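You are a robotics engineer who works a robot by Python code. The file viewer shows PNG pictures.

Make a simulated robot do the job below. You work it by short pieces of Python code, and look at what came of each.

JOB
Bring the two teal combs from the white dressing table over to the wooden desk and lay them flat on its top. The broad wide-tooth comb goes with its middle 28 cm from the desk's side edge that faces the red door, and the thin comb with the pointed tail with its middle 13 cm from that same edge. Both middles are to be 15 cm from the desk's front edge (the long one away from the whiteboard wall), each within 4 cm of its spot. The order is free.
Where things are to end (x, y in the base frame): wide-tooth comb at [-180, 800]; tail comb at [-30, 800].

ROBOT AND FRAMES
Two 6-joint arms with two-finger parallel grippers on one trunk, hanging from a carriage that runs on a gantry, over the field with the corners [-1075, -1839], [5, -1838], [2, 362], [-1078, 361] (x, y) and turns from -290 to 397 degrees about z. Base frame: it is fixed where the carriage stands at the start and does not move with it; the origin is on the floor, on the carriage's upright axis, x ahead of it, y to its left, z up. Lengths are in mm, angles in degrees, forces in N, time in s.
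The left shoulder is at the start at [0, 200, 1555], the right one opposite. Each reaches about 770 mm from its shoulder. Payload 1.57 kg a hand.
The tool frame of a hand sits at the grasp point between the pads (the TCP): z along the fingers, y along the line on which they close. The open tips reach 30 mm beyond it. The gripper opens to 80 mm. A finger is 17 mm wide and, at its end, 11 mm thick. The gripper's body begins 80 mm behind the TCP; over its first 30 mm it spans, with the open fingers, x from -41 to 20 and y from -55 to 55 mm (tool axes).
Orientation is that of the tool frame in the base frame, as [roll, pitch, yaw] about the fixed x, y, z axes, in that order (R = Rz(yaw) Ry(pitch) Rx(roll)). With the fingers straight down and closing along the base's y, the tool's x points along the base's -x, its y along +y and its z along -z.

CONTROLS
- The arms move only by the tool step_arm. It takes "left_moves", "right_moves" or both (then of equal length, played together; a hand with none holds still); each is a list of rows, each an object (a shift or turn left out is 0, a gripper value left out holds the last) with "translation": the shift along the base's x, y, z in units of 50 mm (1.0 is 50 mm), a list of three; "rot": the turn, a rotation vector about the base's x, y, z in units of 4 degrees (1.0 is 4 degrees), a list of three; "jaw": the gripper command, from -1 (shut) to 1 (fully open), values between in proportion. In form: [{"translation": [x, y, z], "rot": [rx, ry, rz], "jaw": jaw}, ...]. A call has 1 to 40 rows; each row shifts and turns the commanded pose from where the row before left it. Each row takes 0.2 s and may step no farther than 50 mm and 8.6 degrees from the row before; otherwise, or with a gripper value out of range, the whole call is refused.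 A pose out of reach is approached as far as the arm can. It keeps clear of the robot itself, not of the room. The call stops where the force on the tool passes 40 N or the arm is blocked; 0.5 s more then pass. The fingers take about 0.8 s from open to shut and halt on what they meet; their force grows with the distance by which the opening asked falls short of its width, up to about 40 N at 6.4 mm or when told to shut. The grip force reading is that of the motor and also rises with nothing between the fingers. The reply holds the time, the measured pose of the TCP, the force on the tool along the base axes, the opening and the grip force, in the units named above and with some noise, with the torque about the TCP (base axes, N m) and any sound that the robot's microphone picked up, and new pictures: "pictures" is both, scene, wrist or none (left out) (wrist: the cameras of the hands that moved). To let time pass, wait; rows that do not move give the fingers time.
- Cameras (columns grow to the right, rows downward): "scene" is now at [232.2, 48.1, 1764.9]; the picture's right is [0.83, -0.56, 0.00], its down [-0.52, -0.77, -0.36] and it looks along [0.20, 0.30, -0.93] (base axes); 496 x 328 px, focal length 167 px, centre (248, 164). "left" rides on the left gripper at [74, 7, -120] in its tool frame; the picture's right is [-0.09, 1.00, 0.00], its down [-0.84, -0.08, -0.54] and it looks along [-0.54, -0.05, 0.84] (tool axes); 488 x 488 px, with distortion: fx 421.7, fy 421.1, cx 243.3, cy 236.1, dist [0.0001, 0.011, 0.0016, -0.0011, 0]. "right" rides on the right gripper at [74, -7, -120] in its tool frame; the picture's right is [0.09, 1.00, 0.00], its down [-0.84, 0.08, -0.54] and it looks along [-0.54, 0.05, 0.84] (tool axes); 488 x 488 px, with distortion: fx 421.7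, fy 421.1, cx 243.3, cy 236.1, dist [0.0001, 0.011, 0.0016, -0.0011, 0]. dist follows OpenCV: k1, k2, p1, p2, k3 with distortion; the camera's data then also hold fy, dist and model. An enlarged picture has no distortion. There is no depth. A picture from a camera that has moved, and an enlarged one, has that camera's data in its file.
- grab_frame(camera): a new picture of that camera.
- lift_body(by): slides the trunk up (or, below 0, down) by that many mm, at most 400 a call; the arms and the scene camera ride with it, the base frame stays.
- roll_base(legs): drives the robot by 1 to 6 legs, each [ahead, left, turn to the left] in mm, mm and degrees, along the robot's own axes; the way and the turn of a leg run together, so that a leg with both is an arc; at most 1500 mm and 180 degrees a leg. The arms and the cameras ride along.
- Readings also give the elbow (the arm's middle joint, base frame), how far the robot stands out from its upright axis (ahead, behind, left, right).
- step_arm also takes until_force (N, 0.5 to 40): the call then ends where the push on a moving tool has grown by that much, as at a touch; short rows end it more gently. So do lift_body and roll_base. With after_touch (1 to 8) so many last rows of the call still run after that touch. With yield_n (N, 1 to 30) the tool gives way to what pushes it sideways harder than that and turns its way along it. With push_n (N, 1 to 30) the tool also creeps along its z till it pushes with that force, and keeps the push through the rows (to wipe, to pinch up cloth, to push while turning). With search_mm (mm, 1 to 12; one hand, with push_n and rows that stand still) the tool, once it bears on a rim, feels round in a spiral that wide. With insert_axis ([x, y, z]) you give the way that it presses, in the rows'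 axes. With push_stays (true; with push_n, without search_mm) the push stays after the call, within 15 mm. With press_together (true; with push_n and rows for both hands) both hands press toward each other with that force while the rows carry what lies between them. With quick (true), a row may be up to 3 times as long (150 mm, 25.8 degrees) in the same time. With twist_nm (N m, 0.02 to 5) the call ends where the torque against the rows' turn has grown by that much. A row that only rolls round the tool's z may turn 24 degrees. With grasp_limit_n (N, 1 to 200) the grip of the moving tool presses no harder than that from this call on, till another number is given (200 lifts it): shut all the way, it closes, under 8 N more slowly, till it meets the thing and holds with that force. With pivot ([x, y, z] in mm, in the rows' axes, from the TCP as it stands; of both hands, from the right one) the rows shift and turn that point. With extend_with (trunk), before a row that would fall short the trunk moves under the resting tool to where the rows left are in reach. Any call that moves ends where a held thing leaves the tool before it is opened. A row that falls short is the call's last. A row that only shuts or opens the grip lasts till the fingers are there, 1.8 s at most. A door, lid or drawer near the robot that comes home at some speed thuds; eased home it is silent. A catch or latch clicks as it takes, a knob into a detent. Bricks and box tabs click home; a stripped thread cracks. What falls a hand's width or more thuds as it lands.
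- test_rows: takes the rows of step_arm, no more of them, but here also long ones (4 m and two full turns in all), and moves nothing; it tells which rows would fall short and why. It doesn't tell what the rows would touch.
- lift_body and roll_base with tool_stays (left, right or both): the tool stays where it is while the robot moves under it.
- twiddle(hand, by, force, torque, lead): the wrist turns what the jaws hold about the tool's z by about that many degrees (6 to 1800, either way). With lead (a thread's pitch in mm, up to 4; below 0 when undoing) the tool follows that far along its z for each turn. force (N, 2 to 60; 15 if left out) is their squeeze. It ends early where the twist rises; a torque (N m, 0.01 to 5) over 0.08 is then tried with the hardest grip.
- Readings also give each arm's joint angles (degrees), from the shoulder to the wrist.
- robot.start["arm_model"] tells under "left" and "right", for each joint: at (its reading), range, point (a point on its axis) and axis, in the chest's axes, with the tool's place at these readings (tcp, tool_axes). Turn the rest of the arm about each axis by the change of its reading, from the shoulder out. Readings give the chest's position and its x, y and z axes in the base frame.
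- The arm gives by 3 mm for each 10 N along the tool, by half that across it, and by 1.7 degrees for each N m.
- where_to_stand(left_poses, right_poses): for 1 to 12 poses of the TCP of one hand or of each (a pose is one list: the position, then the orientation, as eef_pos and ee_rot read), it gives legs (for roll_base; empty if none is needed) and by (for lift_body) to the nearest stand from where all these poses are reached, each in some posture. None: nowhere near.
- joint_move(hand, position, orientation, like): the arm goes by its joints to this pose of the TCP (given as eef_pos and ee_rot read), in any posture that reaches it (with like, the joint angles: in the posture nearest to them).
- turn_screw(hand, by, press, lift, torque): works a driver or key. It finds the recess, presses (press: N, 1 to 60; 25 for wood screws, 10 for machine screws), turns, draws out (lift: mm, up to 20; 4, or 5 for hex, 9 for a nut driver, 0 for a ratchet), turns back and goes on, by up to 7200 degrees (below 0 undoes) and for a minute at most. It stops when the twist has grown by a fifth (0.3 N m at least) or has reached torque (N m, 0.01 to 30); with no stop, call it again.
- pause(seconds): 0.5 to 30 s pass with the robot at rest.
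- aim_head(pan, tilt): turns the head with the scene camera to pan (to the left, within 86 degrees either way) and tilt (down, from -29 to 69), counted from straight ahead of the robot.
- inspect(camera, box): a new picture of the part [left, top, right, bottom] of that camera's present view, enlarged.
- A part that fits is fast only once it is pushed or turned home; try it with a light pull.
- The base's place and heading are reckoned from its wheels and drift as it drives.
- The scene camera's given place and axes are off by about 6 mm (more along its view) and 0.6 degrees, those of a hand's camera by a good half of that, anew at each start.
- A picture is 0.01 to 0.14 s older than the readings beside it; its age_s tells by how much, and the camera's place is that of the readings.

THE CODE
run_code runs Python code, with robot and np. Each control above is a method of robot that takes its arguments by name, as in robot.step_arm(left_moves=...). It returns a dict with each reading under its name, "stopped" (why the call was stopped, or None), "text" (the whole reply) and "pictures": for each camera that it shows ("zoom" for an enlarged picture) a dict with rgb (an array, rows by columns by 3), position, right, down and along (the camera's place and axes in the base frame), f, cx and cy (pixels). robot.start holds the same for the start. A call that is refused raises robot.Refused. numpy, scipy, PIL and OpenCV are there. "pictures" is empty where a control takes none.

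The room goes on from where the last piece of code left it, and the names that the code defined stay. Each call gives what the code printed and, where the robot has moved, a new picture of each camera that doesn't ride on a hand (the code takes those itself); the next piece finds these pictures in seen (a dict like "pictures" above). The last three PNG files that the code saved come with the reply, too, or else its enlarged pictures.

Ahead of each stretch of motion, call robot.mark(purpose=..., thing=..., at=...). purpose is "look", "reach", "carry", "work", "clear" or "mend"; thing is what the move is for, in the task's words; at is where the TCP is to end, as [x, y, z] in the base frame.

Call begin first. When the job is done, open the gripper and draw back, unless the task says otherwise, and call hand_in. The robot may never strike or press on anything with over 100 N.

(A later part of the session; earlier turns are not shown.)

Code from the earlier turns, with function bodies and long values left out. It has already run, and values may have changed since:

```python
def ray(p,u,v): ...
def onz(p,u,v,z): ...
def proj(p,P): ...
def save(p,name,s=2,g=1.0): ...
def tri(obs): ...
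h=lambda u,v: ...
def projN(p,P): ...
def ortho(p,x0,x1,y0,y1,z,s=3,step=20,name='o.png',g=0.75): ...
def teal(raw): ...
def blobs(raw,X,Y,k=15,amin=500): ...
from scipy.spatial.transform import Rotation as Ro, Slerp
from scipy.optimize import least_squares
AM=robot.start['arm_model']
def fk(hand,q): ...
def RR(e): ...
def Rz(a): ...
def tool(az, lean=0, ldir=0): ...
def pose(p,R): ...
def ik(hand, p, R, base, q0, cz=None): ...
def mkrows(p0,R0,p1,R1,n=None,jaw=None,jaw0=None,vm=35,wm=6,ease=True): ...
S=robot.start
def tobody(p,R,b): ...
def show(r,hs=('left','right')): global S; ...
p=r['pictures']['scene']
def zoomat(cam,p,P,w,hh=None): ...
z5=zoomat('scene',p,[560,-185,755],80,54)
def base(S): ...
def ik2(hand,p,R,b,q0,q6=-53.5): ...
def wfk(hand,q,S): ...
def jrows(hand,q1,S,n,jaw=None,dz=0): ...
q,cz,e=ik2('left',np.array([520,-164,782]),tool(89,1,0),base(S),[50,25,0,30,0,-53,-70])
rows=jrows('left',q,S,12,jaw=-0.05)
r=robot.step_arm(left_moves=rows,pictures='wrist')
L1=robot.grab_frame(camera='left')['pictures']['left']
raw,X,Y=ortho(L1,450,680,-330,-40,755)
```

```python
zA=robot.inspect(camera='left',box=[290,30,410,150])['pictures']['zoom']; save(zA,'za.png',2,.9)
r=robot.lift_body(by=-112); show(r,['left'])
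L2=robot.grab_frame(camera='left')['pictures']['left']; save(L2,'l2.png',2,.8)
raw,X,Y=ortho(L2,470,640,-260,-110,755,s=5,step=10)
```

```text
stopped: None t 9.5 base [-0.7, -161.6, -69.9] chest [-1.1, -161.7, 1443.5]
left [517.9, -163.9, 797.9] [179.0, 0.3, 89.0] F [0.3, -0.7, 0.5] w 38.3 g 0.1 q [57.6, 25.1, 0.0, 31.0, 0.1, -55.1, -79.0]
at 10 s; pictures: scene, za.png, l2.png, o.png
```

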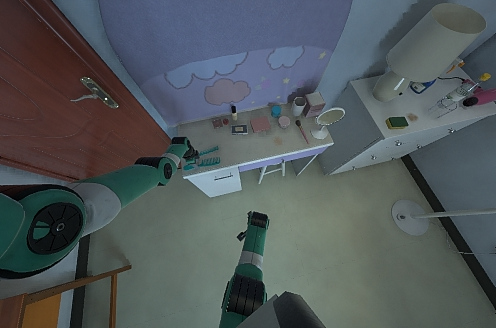

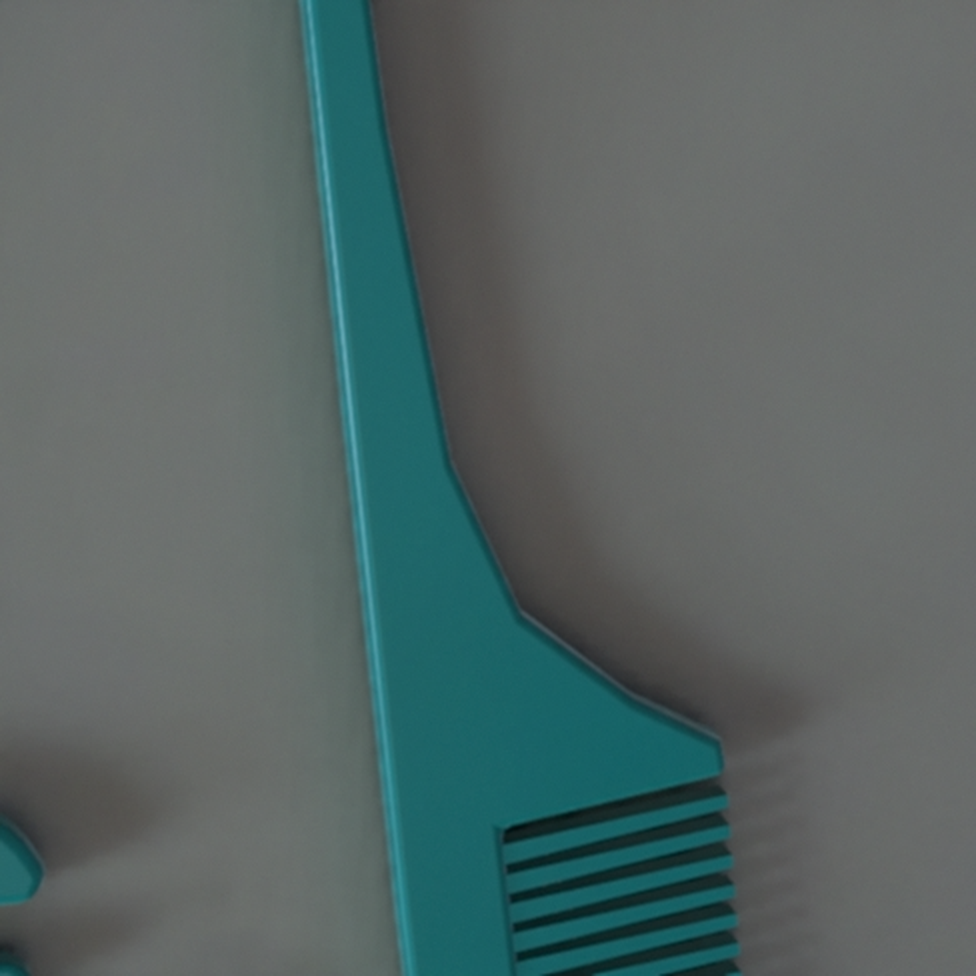

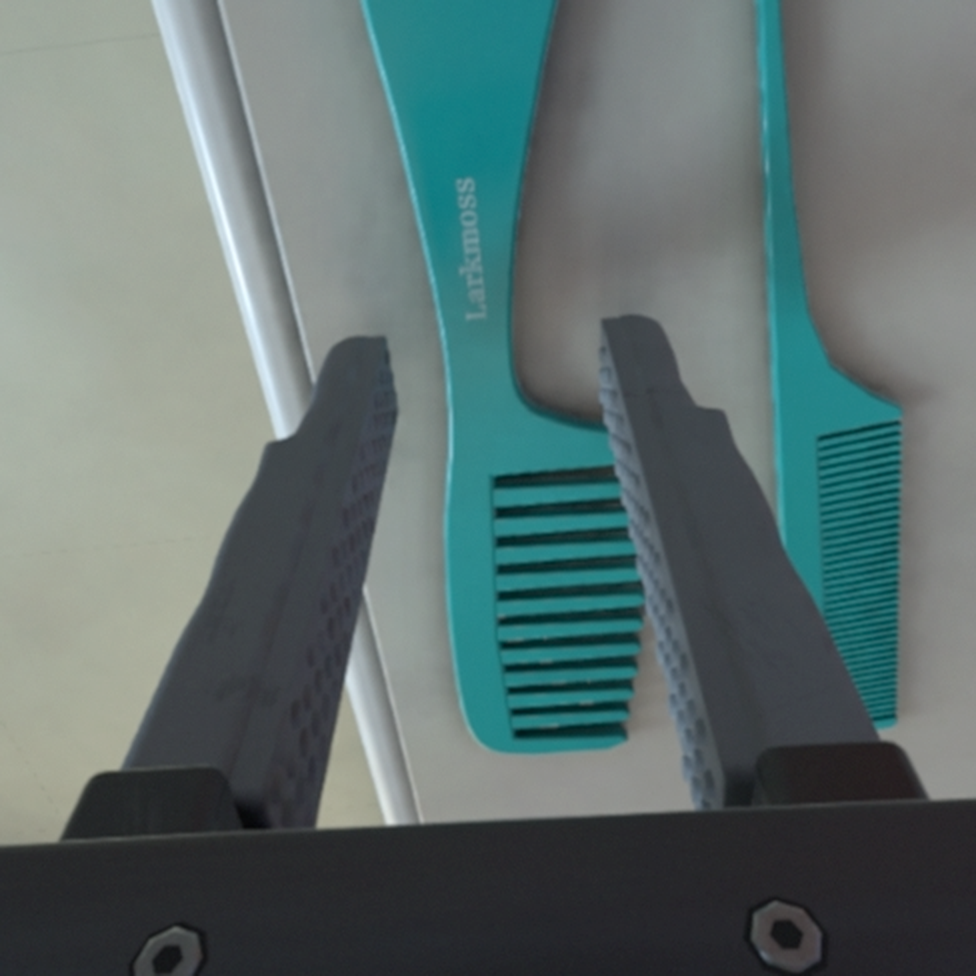

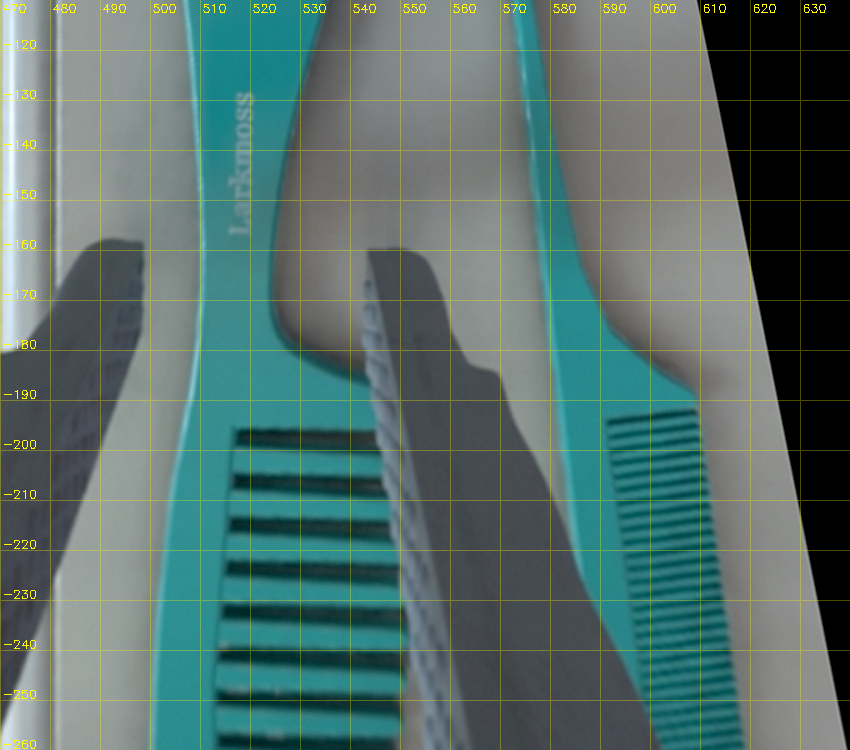

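```python
print(tri([(L1,*h(487,293)),(L2,*h(494,476))]), tri([(L1,*h(703,263)),(L2,*h(817,436))]))
r=robot.lift_body(by=-18.5,until_force=2.5); show(r,['left']); print(r['text'][-300:])
L3=robot.inspect(camera='left',box=[150,100,350,300])['pictures']['zoom']; save(L3,'l3.png',2,.8)
```

```text
(array([ 517.1, -195. ,  756.2]), [0.4, 0.4]) (array([ 589.8, -192.2,  757.7]), [0.2, 0.2])
stopped: the force on the tool changed by as much as was asked; the commanded pose is now the measured one t 11.3 base [-0.7, -161.6, -69.9] chest [-1.4, -161.2, 1427.7]
left [519.2, -163.1, 784.0] [179.1, 0.3, 89.0] F [-0.4, 0.1, -0.6] w 38.3 g 0.1 q [57.6, 25.5, 0.0, 30.3, 0.1, -54.9, -79.0]
.6, -69.9]
stands out: [323.0, 94.0, 539.0, 289.0]
chest position: [-1.4, -161.2, 1427.7]
chest axes: [[0.3467, -0.938, 0.0], [0.938, 0.3467, 0.0], [0.0, 0.0, 1.0]]
head pan, tilt: [55.9, 68.8]
stopped: the force on the tool changed by as much as was asked; the commanded pose is now the measured one
at 11 s; pictures: scene, l3.png
```

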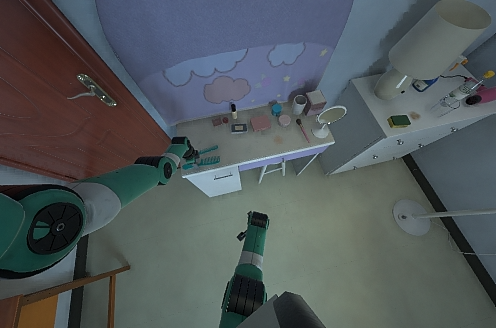

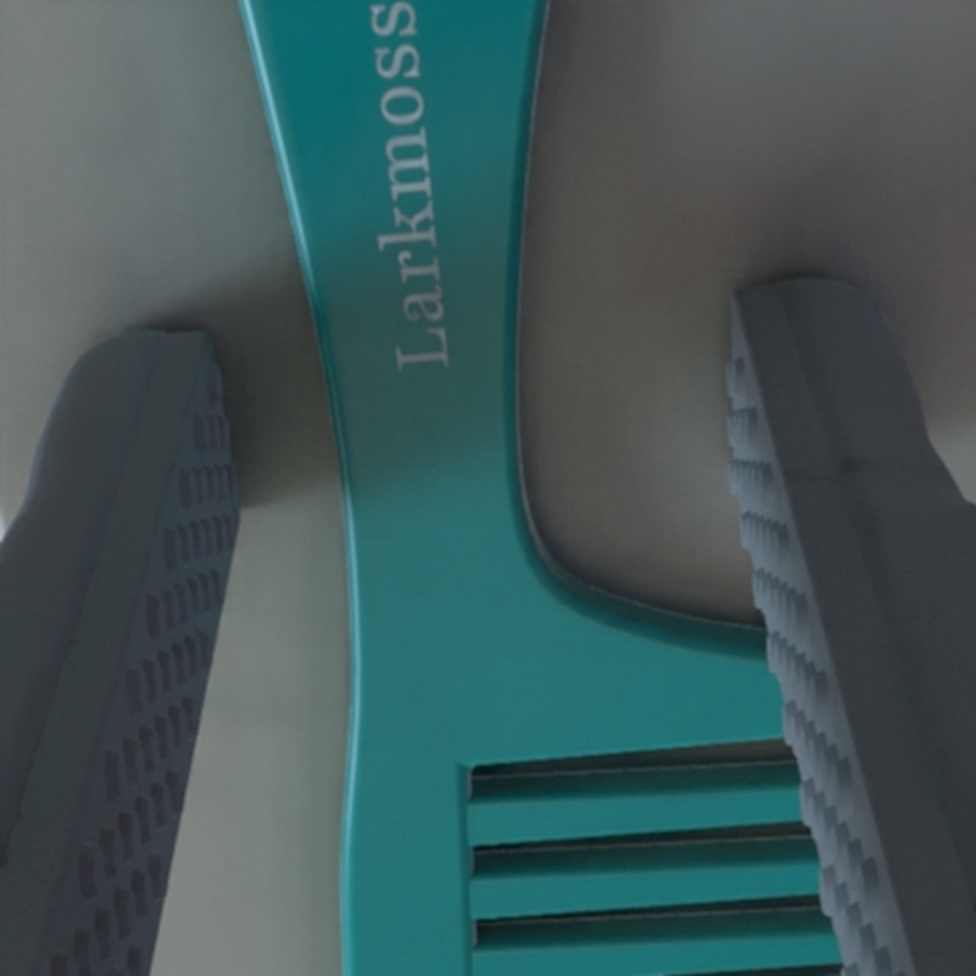

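```python
print(tri([(L1,*h(487,293)),(L3,*h(462,764))]))
print(L1['position'],L2['position'],L3['position'])
for z in (749,751,753,755): print(z,[onz(L3,*h(*uv),z) for uv in [(205,332),(240,510),(735,293)]])
print('tooth top/bottom', onz(L3,*h(600,800),756), onz(L3,*h(600,770),751), onz(L3,*h(600,770),750))
L4=robot.inspect(camera='left',box=[160,140,245,225])['pictures']['zoom']; save(L4,'l4.png',2,.6); print(L4['position'])
L5=robot.inspect(camera='left',box=[235,195,320,280])['pictures']['zoom']; save(L5,'l5.png',2,.6); print(L5['position'])
```

```text
(array([ 517. , -193.4,  760.4]), [0.3, 0.3])
[ 523.7  -89.4 1030.9] [524.7 -89.3 918.1] [525.8 -90.3 903.7]
749 [array([ 500.6, -156.1,  749. ]), array([ 500.7, -172.7,  749. ]), array([ 543.5, -157.7,  749. ])]
751 [array([ 500.9, -155.3,  751. ]), array([ 501. , -171.6,  751. ]), array([ 543.3, -156.9,  751. ])]
753 [array([ 501.2, -154.4,  753. ]), array([ 501.3, -170.6,  753. ]), array([ 543.1, -156. ,  753. ])]
755 [array([ 501.5, -153.6,  755. ]), array([ 501.6, -169.5,  755. ]), array([ 542.8, -155.1,  755. ])]
tooth top/bottom [ 529. -202.  756.] [ 529.3 -202.3  751. ] [ 529.3 -203.1  750. ]
[525.8 -90.3 903.7]
[525.8 -90.3 903.7]
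at 11 s; pictures: l4.png, l5.png
```

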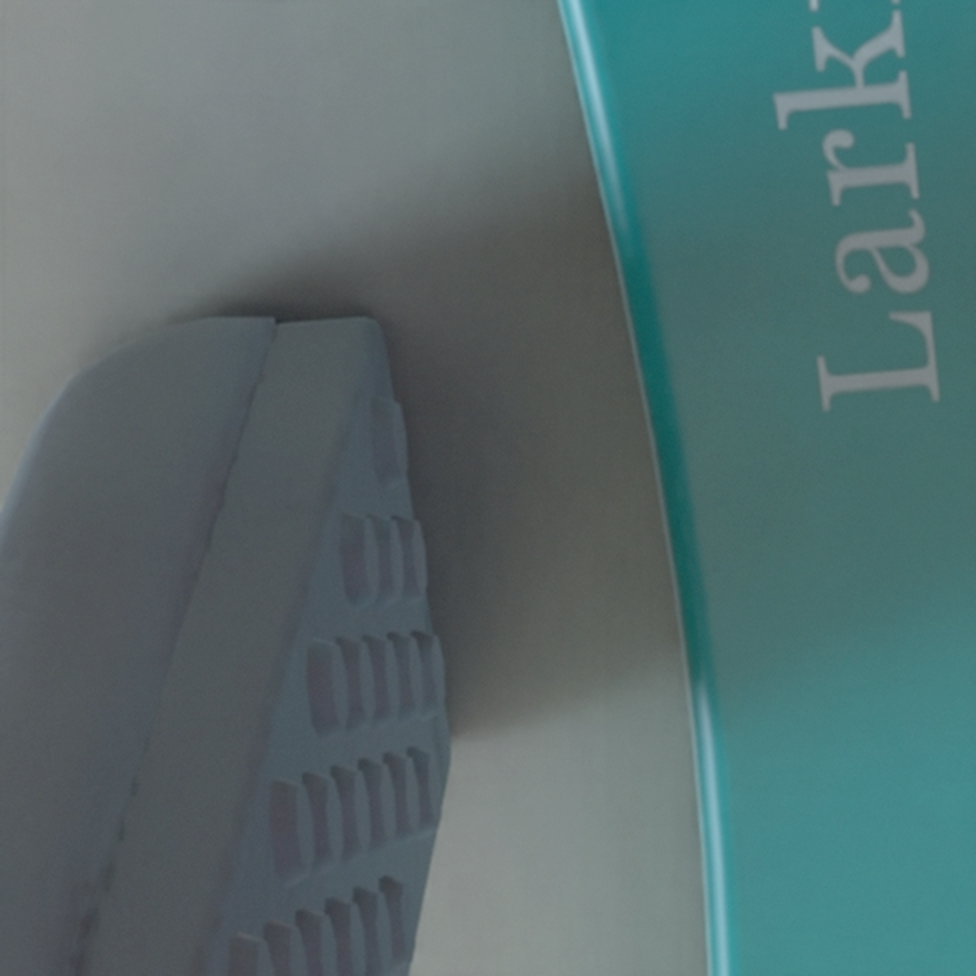

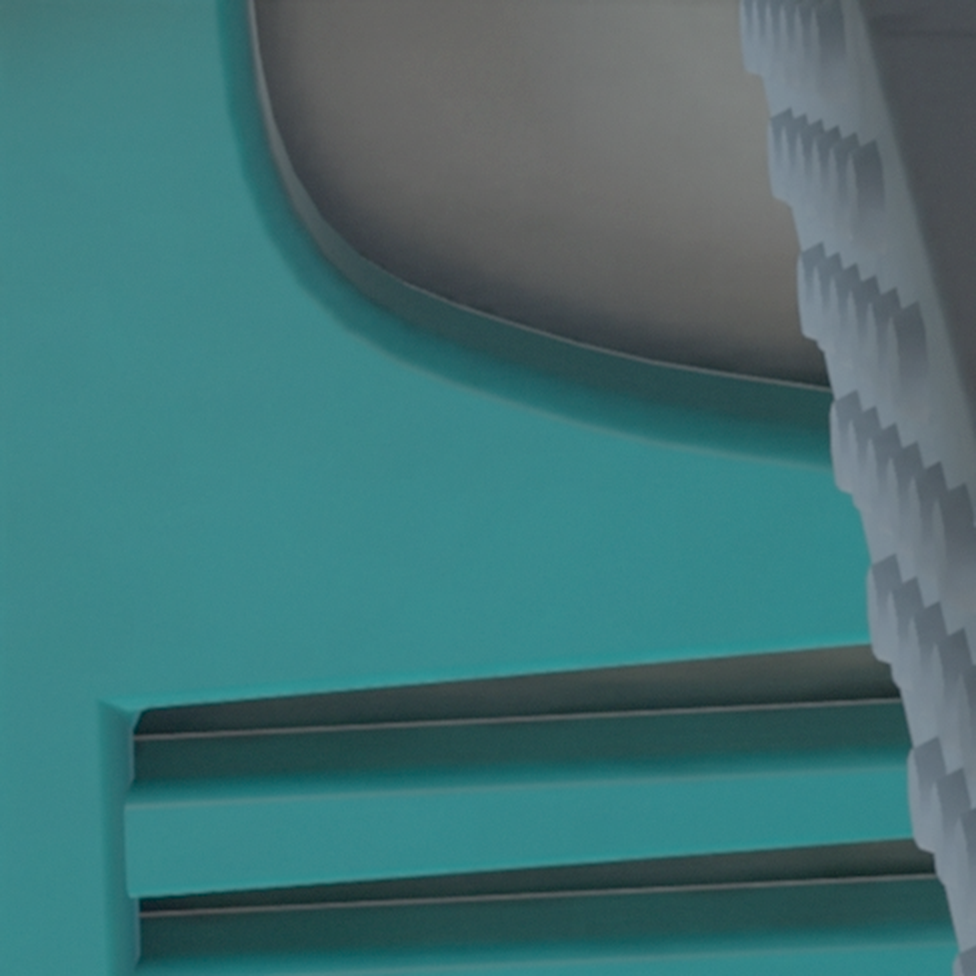

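```python
r=robot.step_arm(left_moves=[{'jaw':-1}],grasp_limit_n=22); show(r,['left'])
L6=robot.grab_frame(camera='left')['pictures']['left']; save(L6,'l6.png',2,.8)
gripL=dict(r)
```

```text
stopped: None t 12.8 base [-0.7, -161.6, -69.9] chest [-1.5, -161.2, 1427.7]
left [519.2, -163.0, 784.0] [179.0, 0.3, 89.0] F [0.4, 0.2, -0.2] w 16.9 g 14.4 q [57.6, 25.5, 0.0, 30.4, 0.1, -54.8, -79.0]
at 13 s; pictures: scene, l6.png
```

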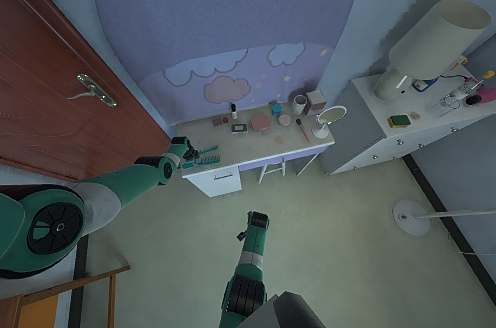

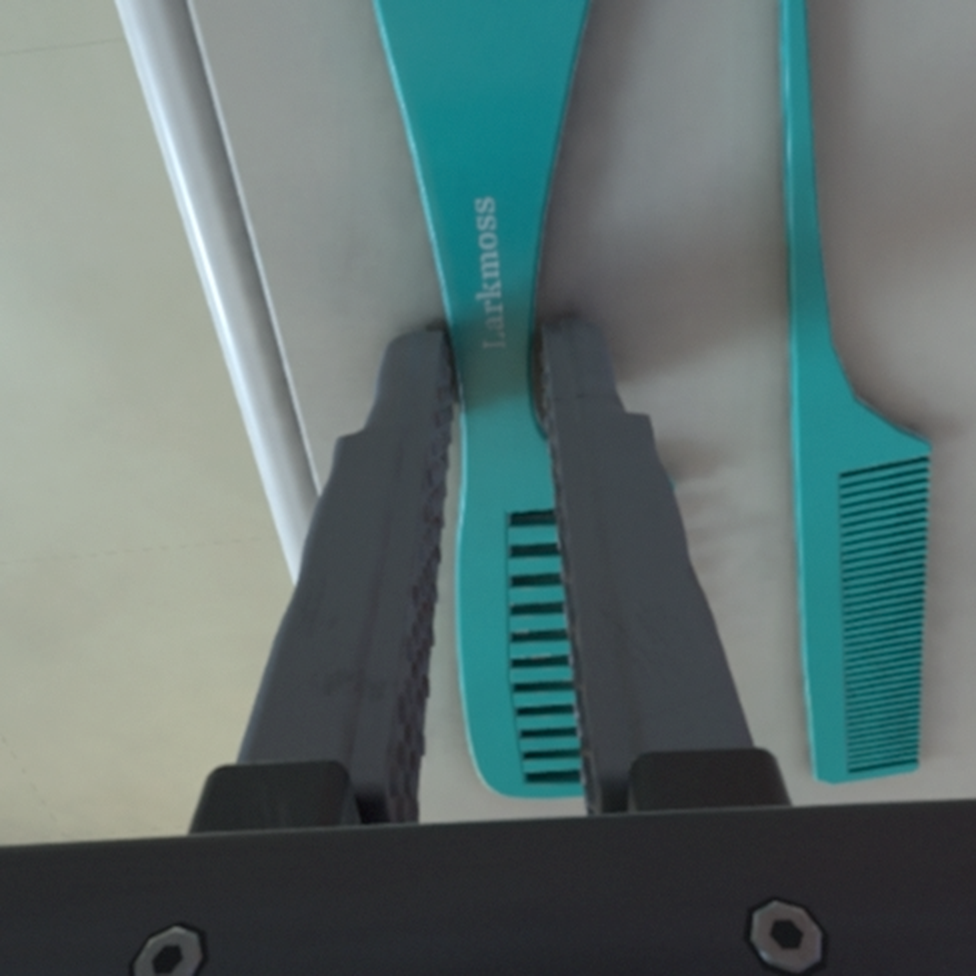

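```python
r=robot.pause(seconds=0.5); show(r,['left'])
L7=robot.inspect(camera='left',box=[200,135,295,230])['pictures']['zoom']; save(L7,'l7.png',2,.6)
L8=robot.inspect(camera='left',box=[380,160,475,255])['pictures']['zoom']; save(L8,'l8.png',2,.7)
```

```text
stopped: None t 13.3 base [-0.7, -161.6, -69.9] chest [-1.5, -161.2, 1427.7]
left [519.2, -163.0, 784.0] [179.0, 0.3, 89.0] F [0.4, 0.1, 0.4] w 16.8 g 19.7 q [57.6, 25.5, 0.0, 30.3, 0.1, -54.8, -79.0]
at 13 s; pictures: scene, l7.png, l8.png
```

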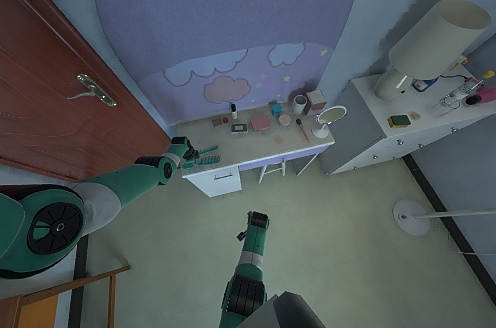

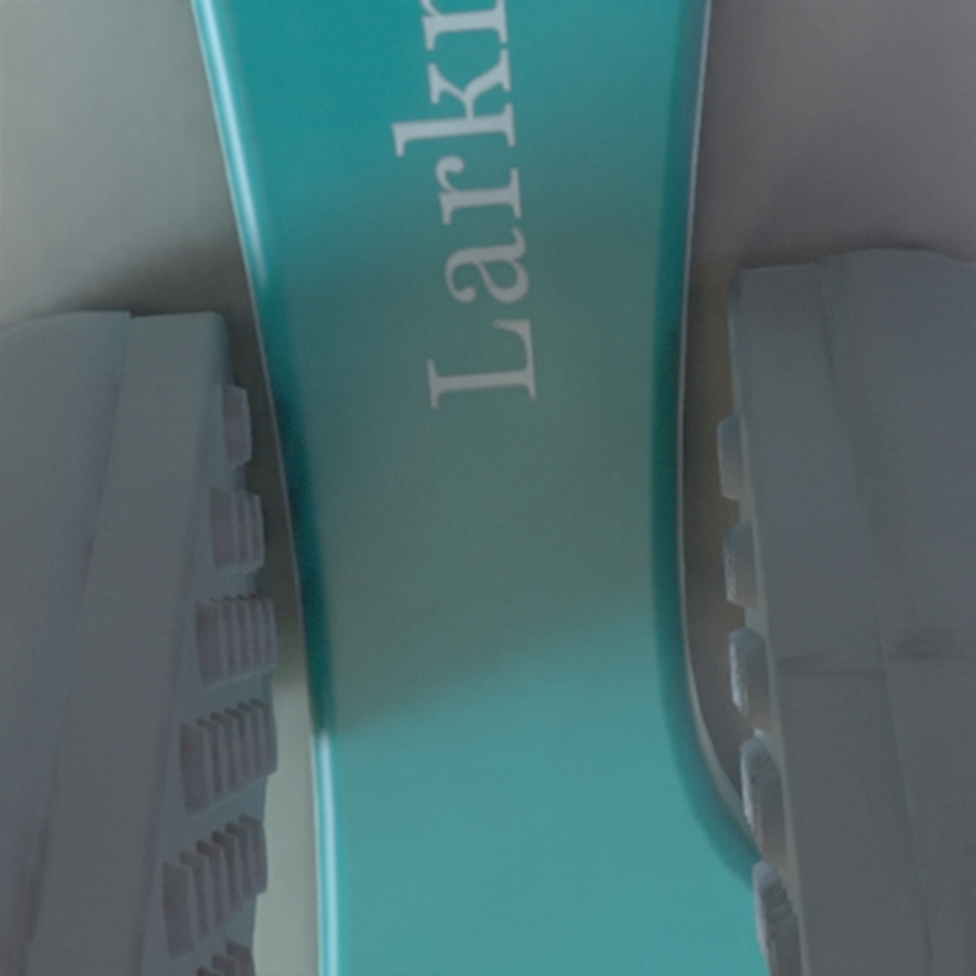

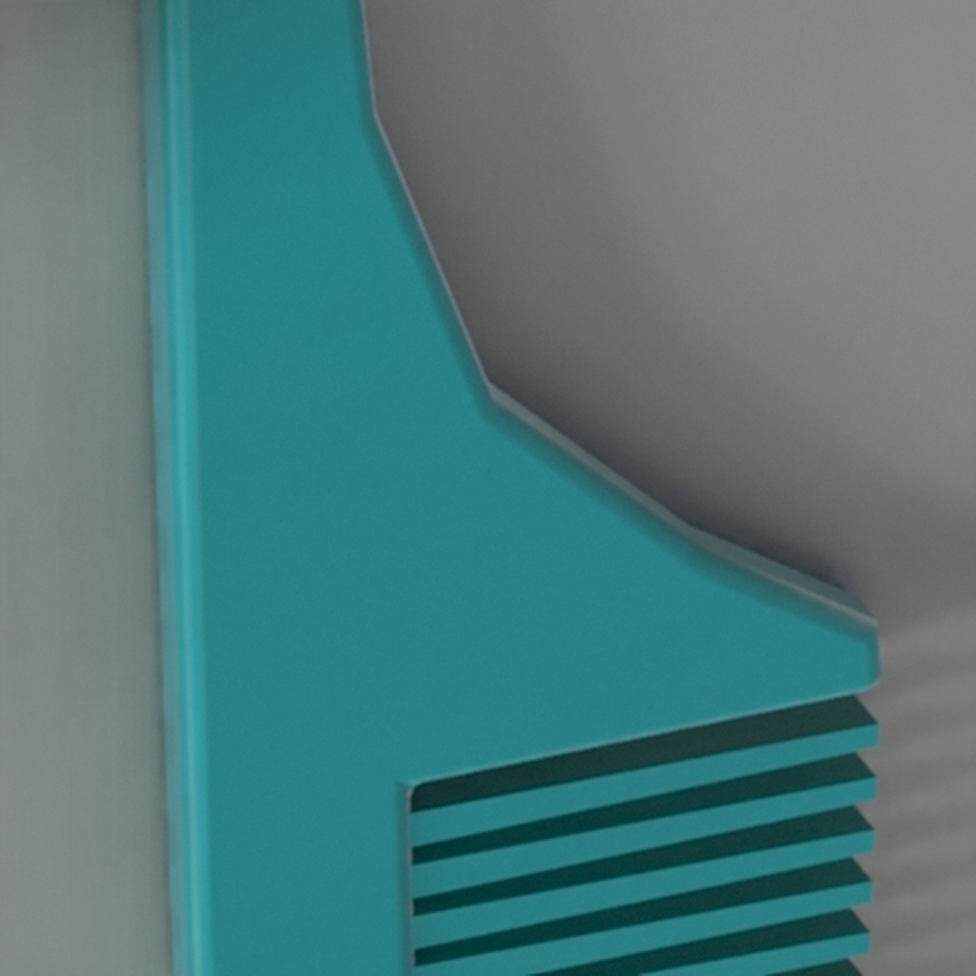

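```python
robot.mark(purpose='carry',thing='wide-tooth comb',at=[519,-163,854])
r=robot.lift_body(by=70); show(r)
L9=robot.grab_frame(camera='left')['pictures']['left']; save(L9,'l9.png',2,.8)
```

```text
stopped: None t 14.7 base [-0.7, -161.6, -69.9] chest [-0.5, -160.9, 1498.4]
left [519.7, -163.1, 854.3] [179.0, 0.3, 89.0] F [-0.5, 0.4, 0.9] w 16.8 g 19.0 q [57.6, 25.4, 0.0, 30.4, 0.1, -54.8, -79.0]
right [133.7, -403.1, 873.6] [179.9, 0.0, 110.3] F [0.3, 0.5, -0.1] w 80.1 g 0.0 q [-41.6, 32.5, 0.0, 22.6, 0.0, -55.0, 41.7]
at 15 s; pictures: scene, l9.png
```

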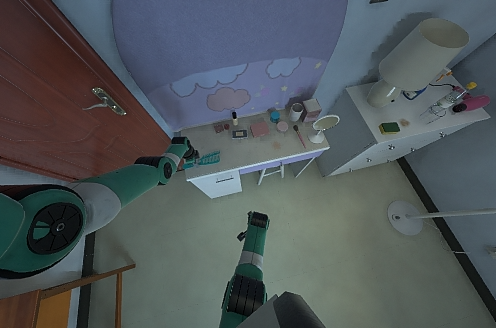

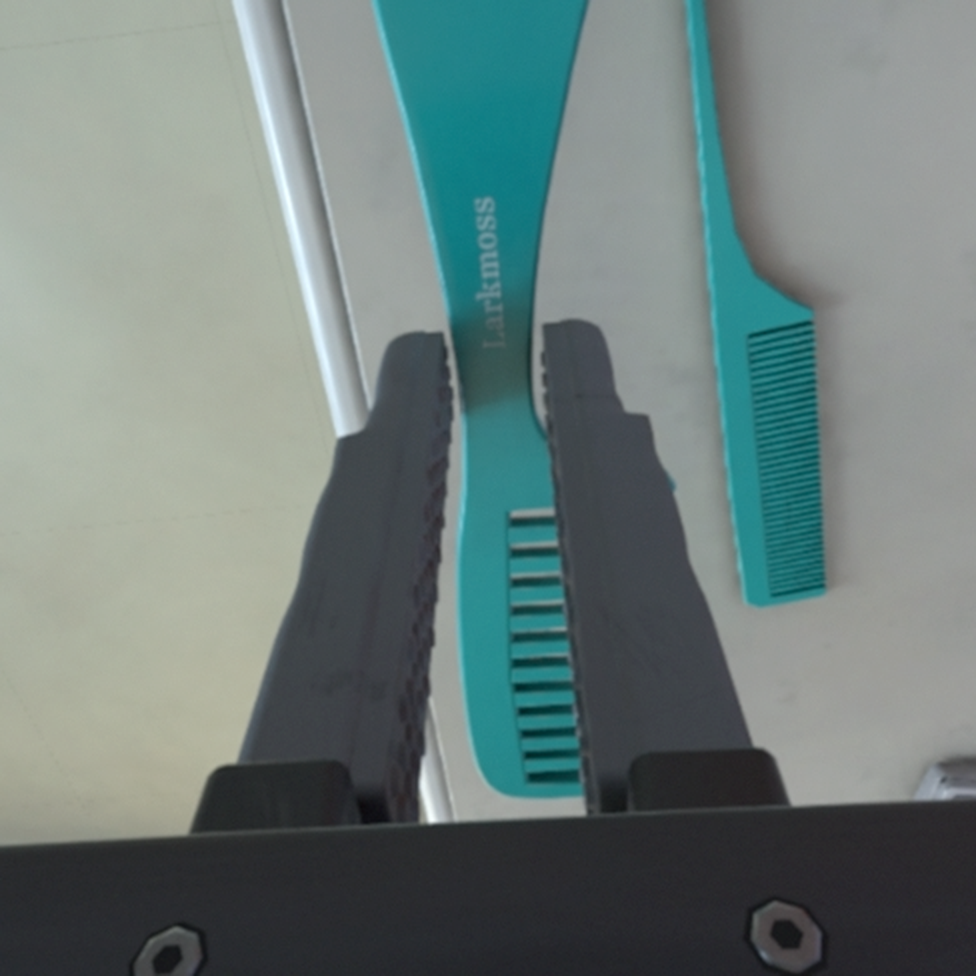

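```python
robot.mark(purpose='reach',thing='tail comb',at=[590,-190,783])
r=robot.roll_base(legs=[[0,0,155]]); show(r)
P3=r['pictures']['scene']
La=robot.grab_frame(camera='left')['pictures']['left']; save(La,'l9.png',1,.8)
for g in ([581,-153,783],[596,-205,783]):
  for ln in (1.5,2.5):
    q,cz,e=ik2('right',np.array(g),tool(97.5,ln,5),base(S),[90,35,0,22,0,-54,80],q6=-54.7); print(g,ln,q,cz,e)
    rows=jrows('right',q,S,22,jaw=0.1)
    print(robot.test_rows(right_moves=rows)['text'])
```

```text
stopped: None t 21.3 base [-2.0, -162.6, 85.0] chest [-0.5, -160.9, 1498.3]
left [-469.0, 62.7, 854.5] [179.0, 0.4, -116.3] F [-0.7, 0.2, -0.5] w 16.8 g 19.3 q [57.6, 25.3, 0.0, 30.7, 0.1, -55.0, -79.0]
right [-20.1, 113.6, 873.4] [-180.0, 0.0, -95.0] F [-0.4, 0.8, 0.1] w 80.1 g 0.0 q [-41.7, 32.5, 0.0, 22.7, 0.0, -55.2, 41.7]
[581, -153, 783] 1.5 [ 81.3  34.9   0.   21.3   0.  -54.7  86.2] 1395.651857599282 2.747755544487983e-13
end [ 581.  -153.   885.6] max step 49.74762282014546 10.365939255438757 minz 874.2121575176973 e [-0.2 -0.6 -0.8]
every row is in reach
[581, -153, 783] 2.5 [ 81.3  33.3   0.   23.9   0.1 -54.7  86.2] 1398.076272012227 3.727763653681008e-13
end [ 581.  -153.   883.2] max step 49.743213415852765 10.366411281096985 minz 874.2121575176973 e [-0.2 -0.6 -0.8]
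every row is in reach
[596, -205, 783] 1.5 [ 89.   38.8   0.   17.3   0.3 -54.7  78.3] 1381.4418163358519 1.171696314329155e-12
end [ 596.  -205.   899.9] max step 54.035496007386044 10.365961263019381 minz 874.2121575176973 e [-0.2 -0.6 -0.8]
every row is in reach
[596, -205, 783] 2.5 [ 89.1  37.1   0.   20.1   0.5 -54.7  78.1] 1384.6542451184596 4.90010896365675e-13
end [ 596.  -205.   896.6] max step 54.0119316841676 10.366480194295624 minz 874.2121575176973 e [-0.2 -0.6 -0.8]
every row is in reach
at 21 s; pictures: scene, l9.png
```

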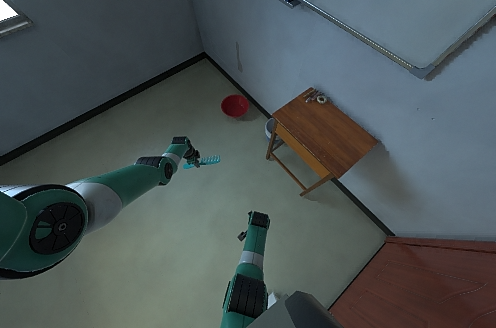

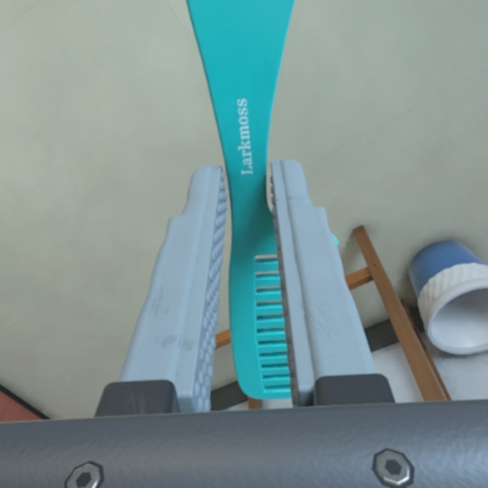

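```python
zD1=zoomat('scene',P3,[-200,830,760],150,110)
q,cz,e=ik2('right',np.array([582,-154,783]),tool(97.5,1.8,5),base(S),[90,35,0,22,0,-54,80],q6=-54.7); print(q,cz,e)
rows=jrows('right',q,S,28,jaw=-0.2)
print(robot.test_rows(right_moves=rows)['text'])
robot.mark(purpose='reach',thing='tail comb',at=[581,-154,783])
r=robot.step_arm(right_moves=rows); show(r)
R1=robot.grab_frame(camera='right')['pictures']['right']; save(R1,'r1.png',2,.8)
raw,X,Y=ortho(R1,510,680,-310,-100,756.5,s=4,step=10)
```

```text
[ 81.5  34.7   0.   21.9   0.1 -54.7  86. ] 1395.623879186959 3.020965389298073e-13
end [ 582.  -154.   885.7] max step 39.239793498874356 8.155510142696922 minz 874.2121575176973 e [-0.2 -0.6 -0.8]
every row is in reach
stopped: None t 27.5 base [-2.0, -162.6, 85.0] chest [-0.5, -160.9, 1498.3]
left [-468.6, 63.2, 854.5] [179.0, 0.4, -116.3] F [-0.3, 0.3, 0.9] w 16.8 g 19.5 q [57.6, 25.4, 0.0, 30.7, 0.1, -55.0, -79.0]
right [581.8, -154.2, 884.3] [178.0, 0.2, 97.3] F [0.2, -0.8, 0.4] w 32.3 g 0.1 q [81.3, 34.4, 0.0, 22.4, 0.0, -54.7, 86.2]
at 28 s; pictures: scene, r1.png, o.png
```

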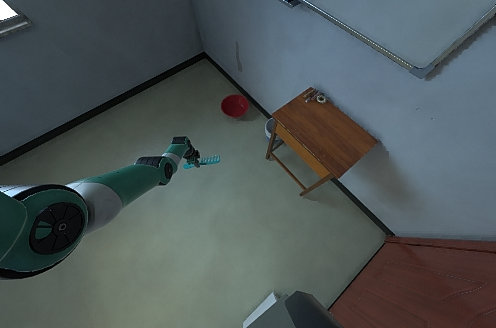

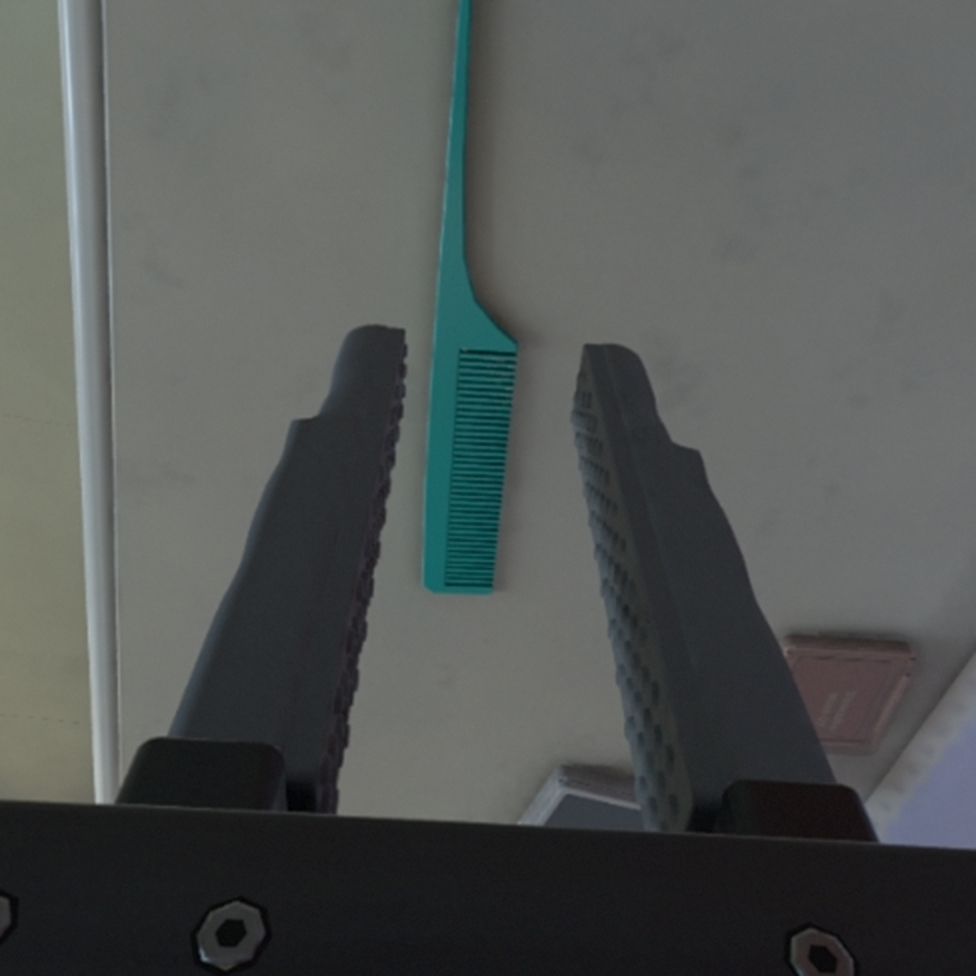

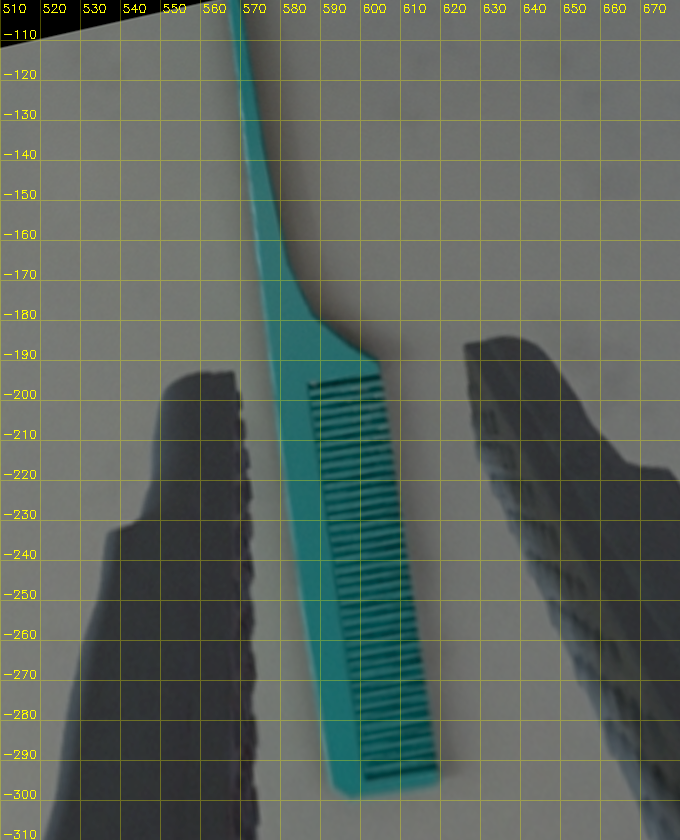

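```python
r=robot.lift_body(by=-82); show(r,['right'])
R2=robot.grab_frame(camera='right')['pictures']['right']; save(R2,'r2.png',2,.8)
raw,X,Y=ortho(R2,530,640,-240,-100,756.5,s=6,step=10)
Rt=RR(S['right_ee_rot']); tip=np.array(S['right_eef_pos'])+Rt.apply([0,0,30]); print(tip,[onz(R2,*h(*uv),tip[2]) for uv in [(405,329),(585,345)]])
```

```text
stopped: None t 29.2 base [-2.0, -162.6, 85.0] chest [-0.6, -160.8, 1415.7]
right [582.5, -154.0, 804.0] [178.2, 0.2, 97.5] F [0.5, 0.7, 1.0] w 32.3 g 0.1 q [81.3, 34.8, 0.0, 21.5, -0.1, -54.5, 86.2]
[ 583.4 -154.   774. ] [array([ 565.9, -148.9,  774. ]), array([ 600.4, -144.9,  774. ])]
at 29 s; pictures: scene, r2.png, o.png
```

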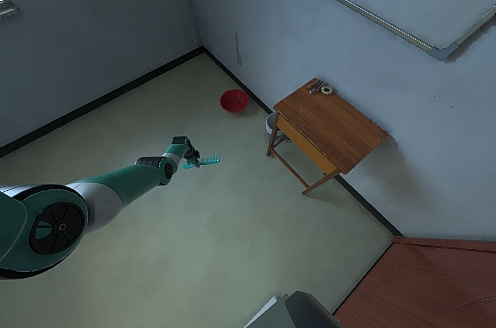

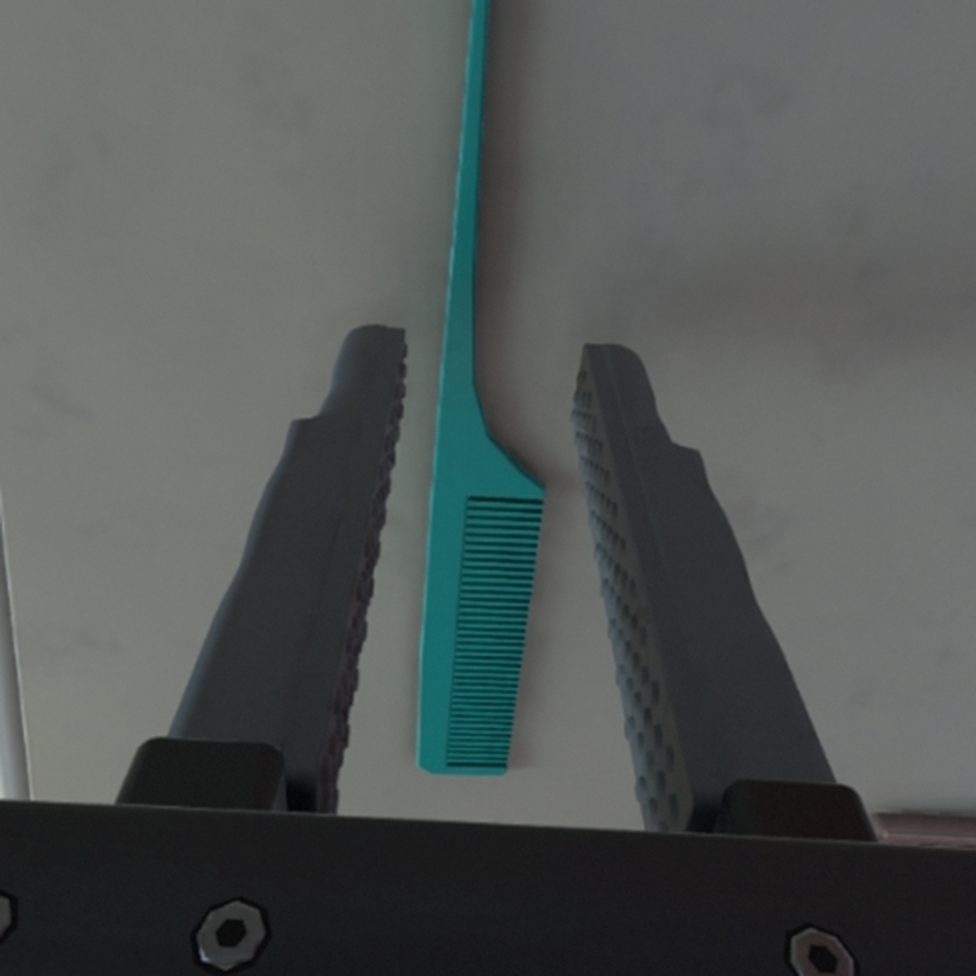

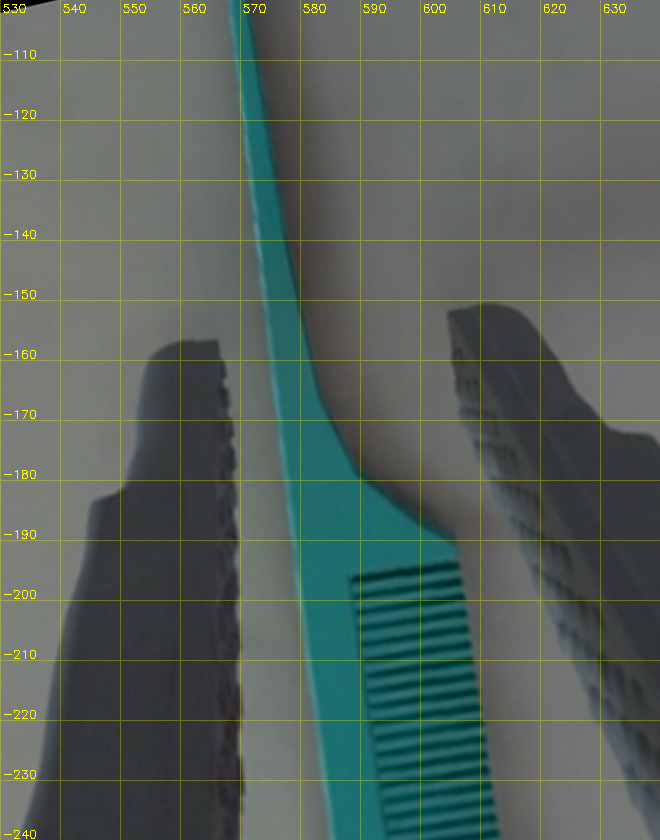

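```python
q,cz,e=ik2('right',np.array([576.3,-154.5,783]),tool(97.5,1.3,5),base(S),S['right_joint angles'],q6=-54.6); print(q,cz,e)
dz=783+(S['chest position'][2]-cz)-803.5; print(dz)
rows=mkrows([582,-154,0],tool(97.5,1.8,5),[576.3,-154.5,dz],tool(97.5,1.3,5),n=2)
print(robot.test_rows(right_moves=rows)['text'])
r=robot.step_arm(right_moves=rows); show(r,['right'])
if abs(S['right_eef_pos'][0]-576.5)<2.5:
    r=robot.lift_body(by=float(779.5-S['right_eef_pos'][2]),until_force=2.5); show(r,['right'])
R3=robot.inspect(camera='right',box=[170,110,330,270])['pictures']['zoom']; save(R3,'r3.png',2,.7)
```

```text
[ 81.4  34.2   0.   21.7   0.  -54.6  86. ] 1399.2346202096687 6.409340340728038e-13
-4.034620209668674
every row is in reach
stopped: None t 30.2 base [-2.0, -162.6, 85.0] chest [-0.7, -160.8, 1415.6]
right [576.8, -155.1, 799.4] [178.5, -0.2, 97.5] F [-0.3, 0.6, -0.4] w 32.3 g 0.0 q [81.6, 34.4, 0.0, 20.9, 0.4, -53.9, 85.8]
stopped: the force on the tool changed by as much as was asked; the commanded pose is now the measured one t 32.1 base [-2.0, -162.6, 85.0] chest [0.0, -159.8, 1402.0]
right [575.8, -154.7, 783.5] [178.6, -0.2, 97.5] F [-0.8, 0.4, -1.6] w 32.3 g 0.2 q [81.5, 35.0, 0.0, 19.6, 0.3, -53.4, 85.8]
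at 32 s; pictures: scene, r3.png
```

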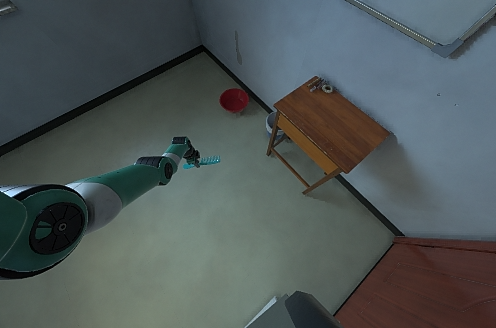

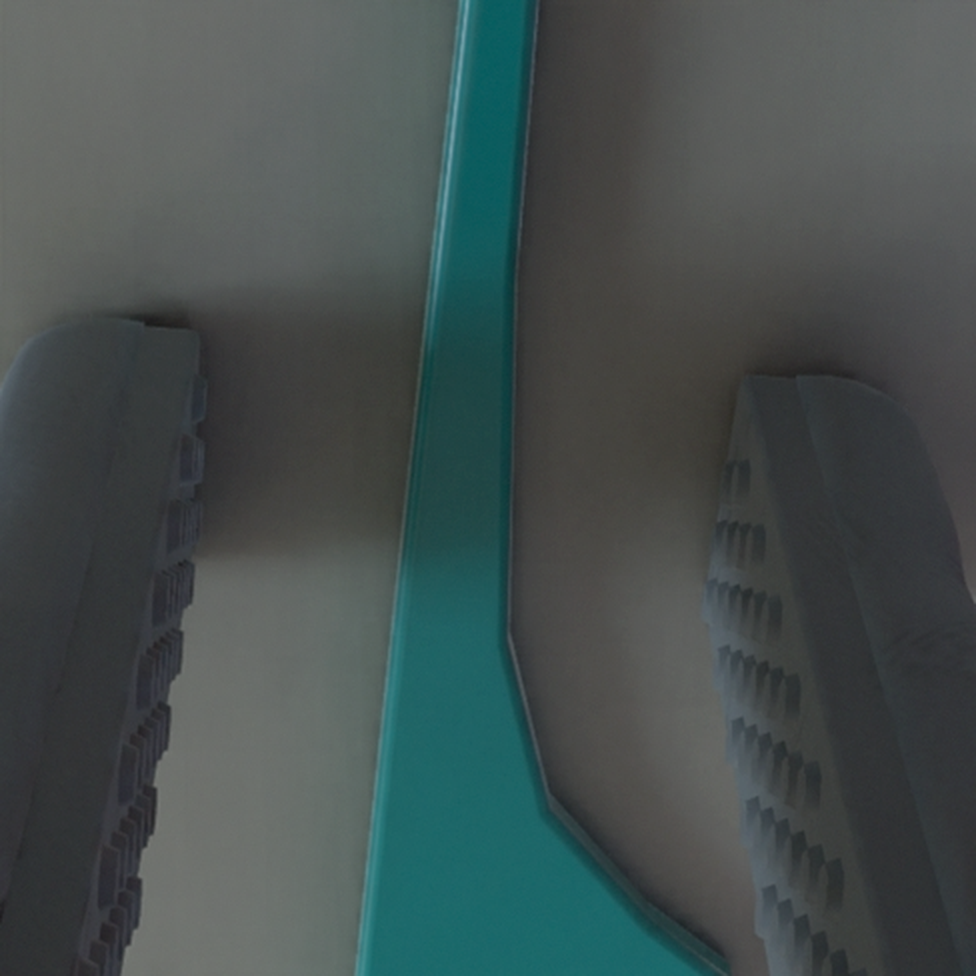

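```python
r=robot.step_arm(right_moves=[{'jaw':-1},{},{}],grasp_limit_n=22); show(r,['right'])
gripR=dict(r)
R4=robot.grab_frame(camera='right')['pictures']['right']; save(R4,'r4.png',2,.8)
R5=robot.inspect(camera='right',box=[190,130,310,250])['pictures']['zoom']; save(R5,'r5.png',2,.7)
```

```text
stopped: None t 34.2 base [-2.0, -162.6, 85.0] chest [-0.1, -159.8, 1401.9]
right [577.0, -152.7, 784.9] [178.6, -0.3, 97.4] F [0.0, 0.1, 0.0] w 5.7 g 20.6 q [81.6, 35.8, 0.0, 17.9, 0.5, -52.5, 85.7]
at 34 s; pictures: scene, r4.png, r5.png
```

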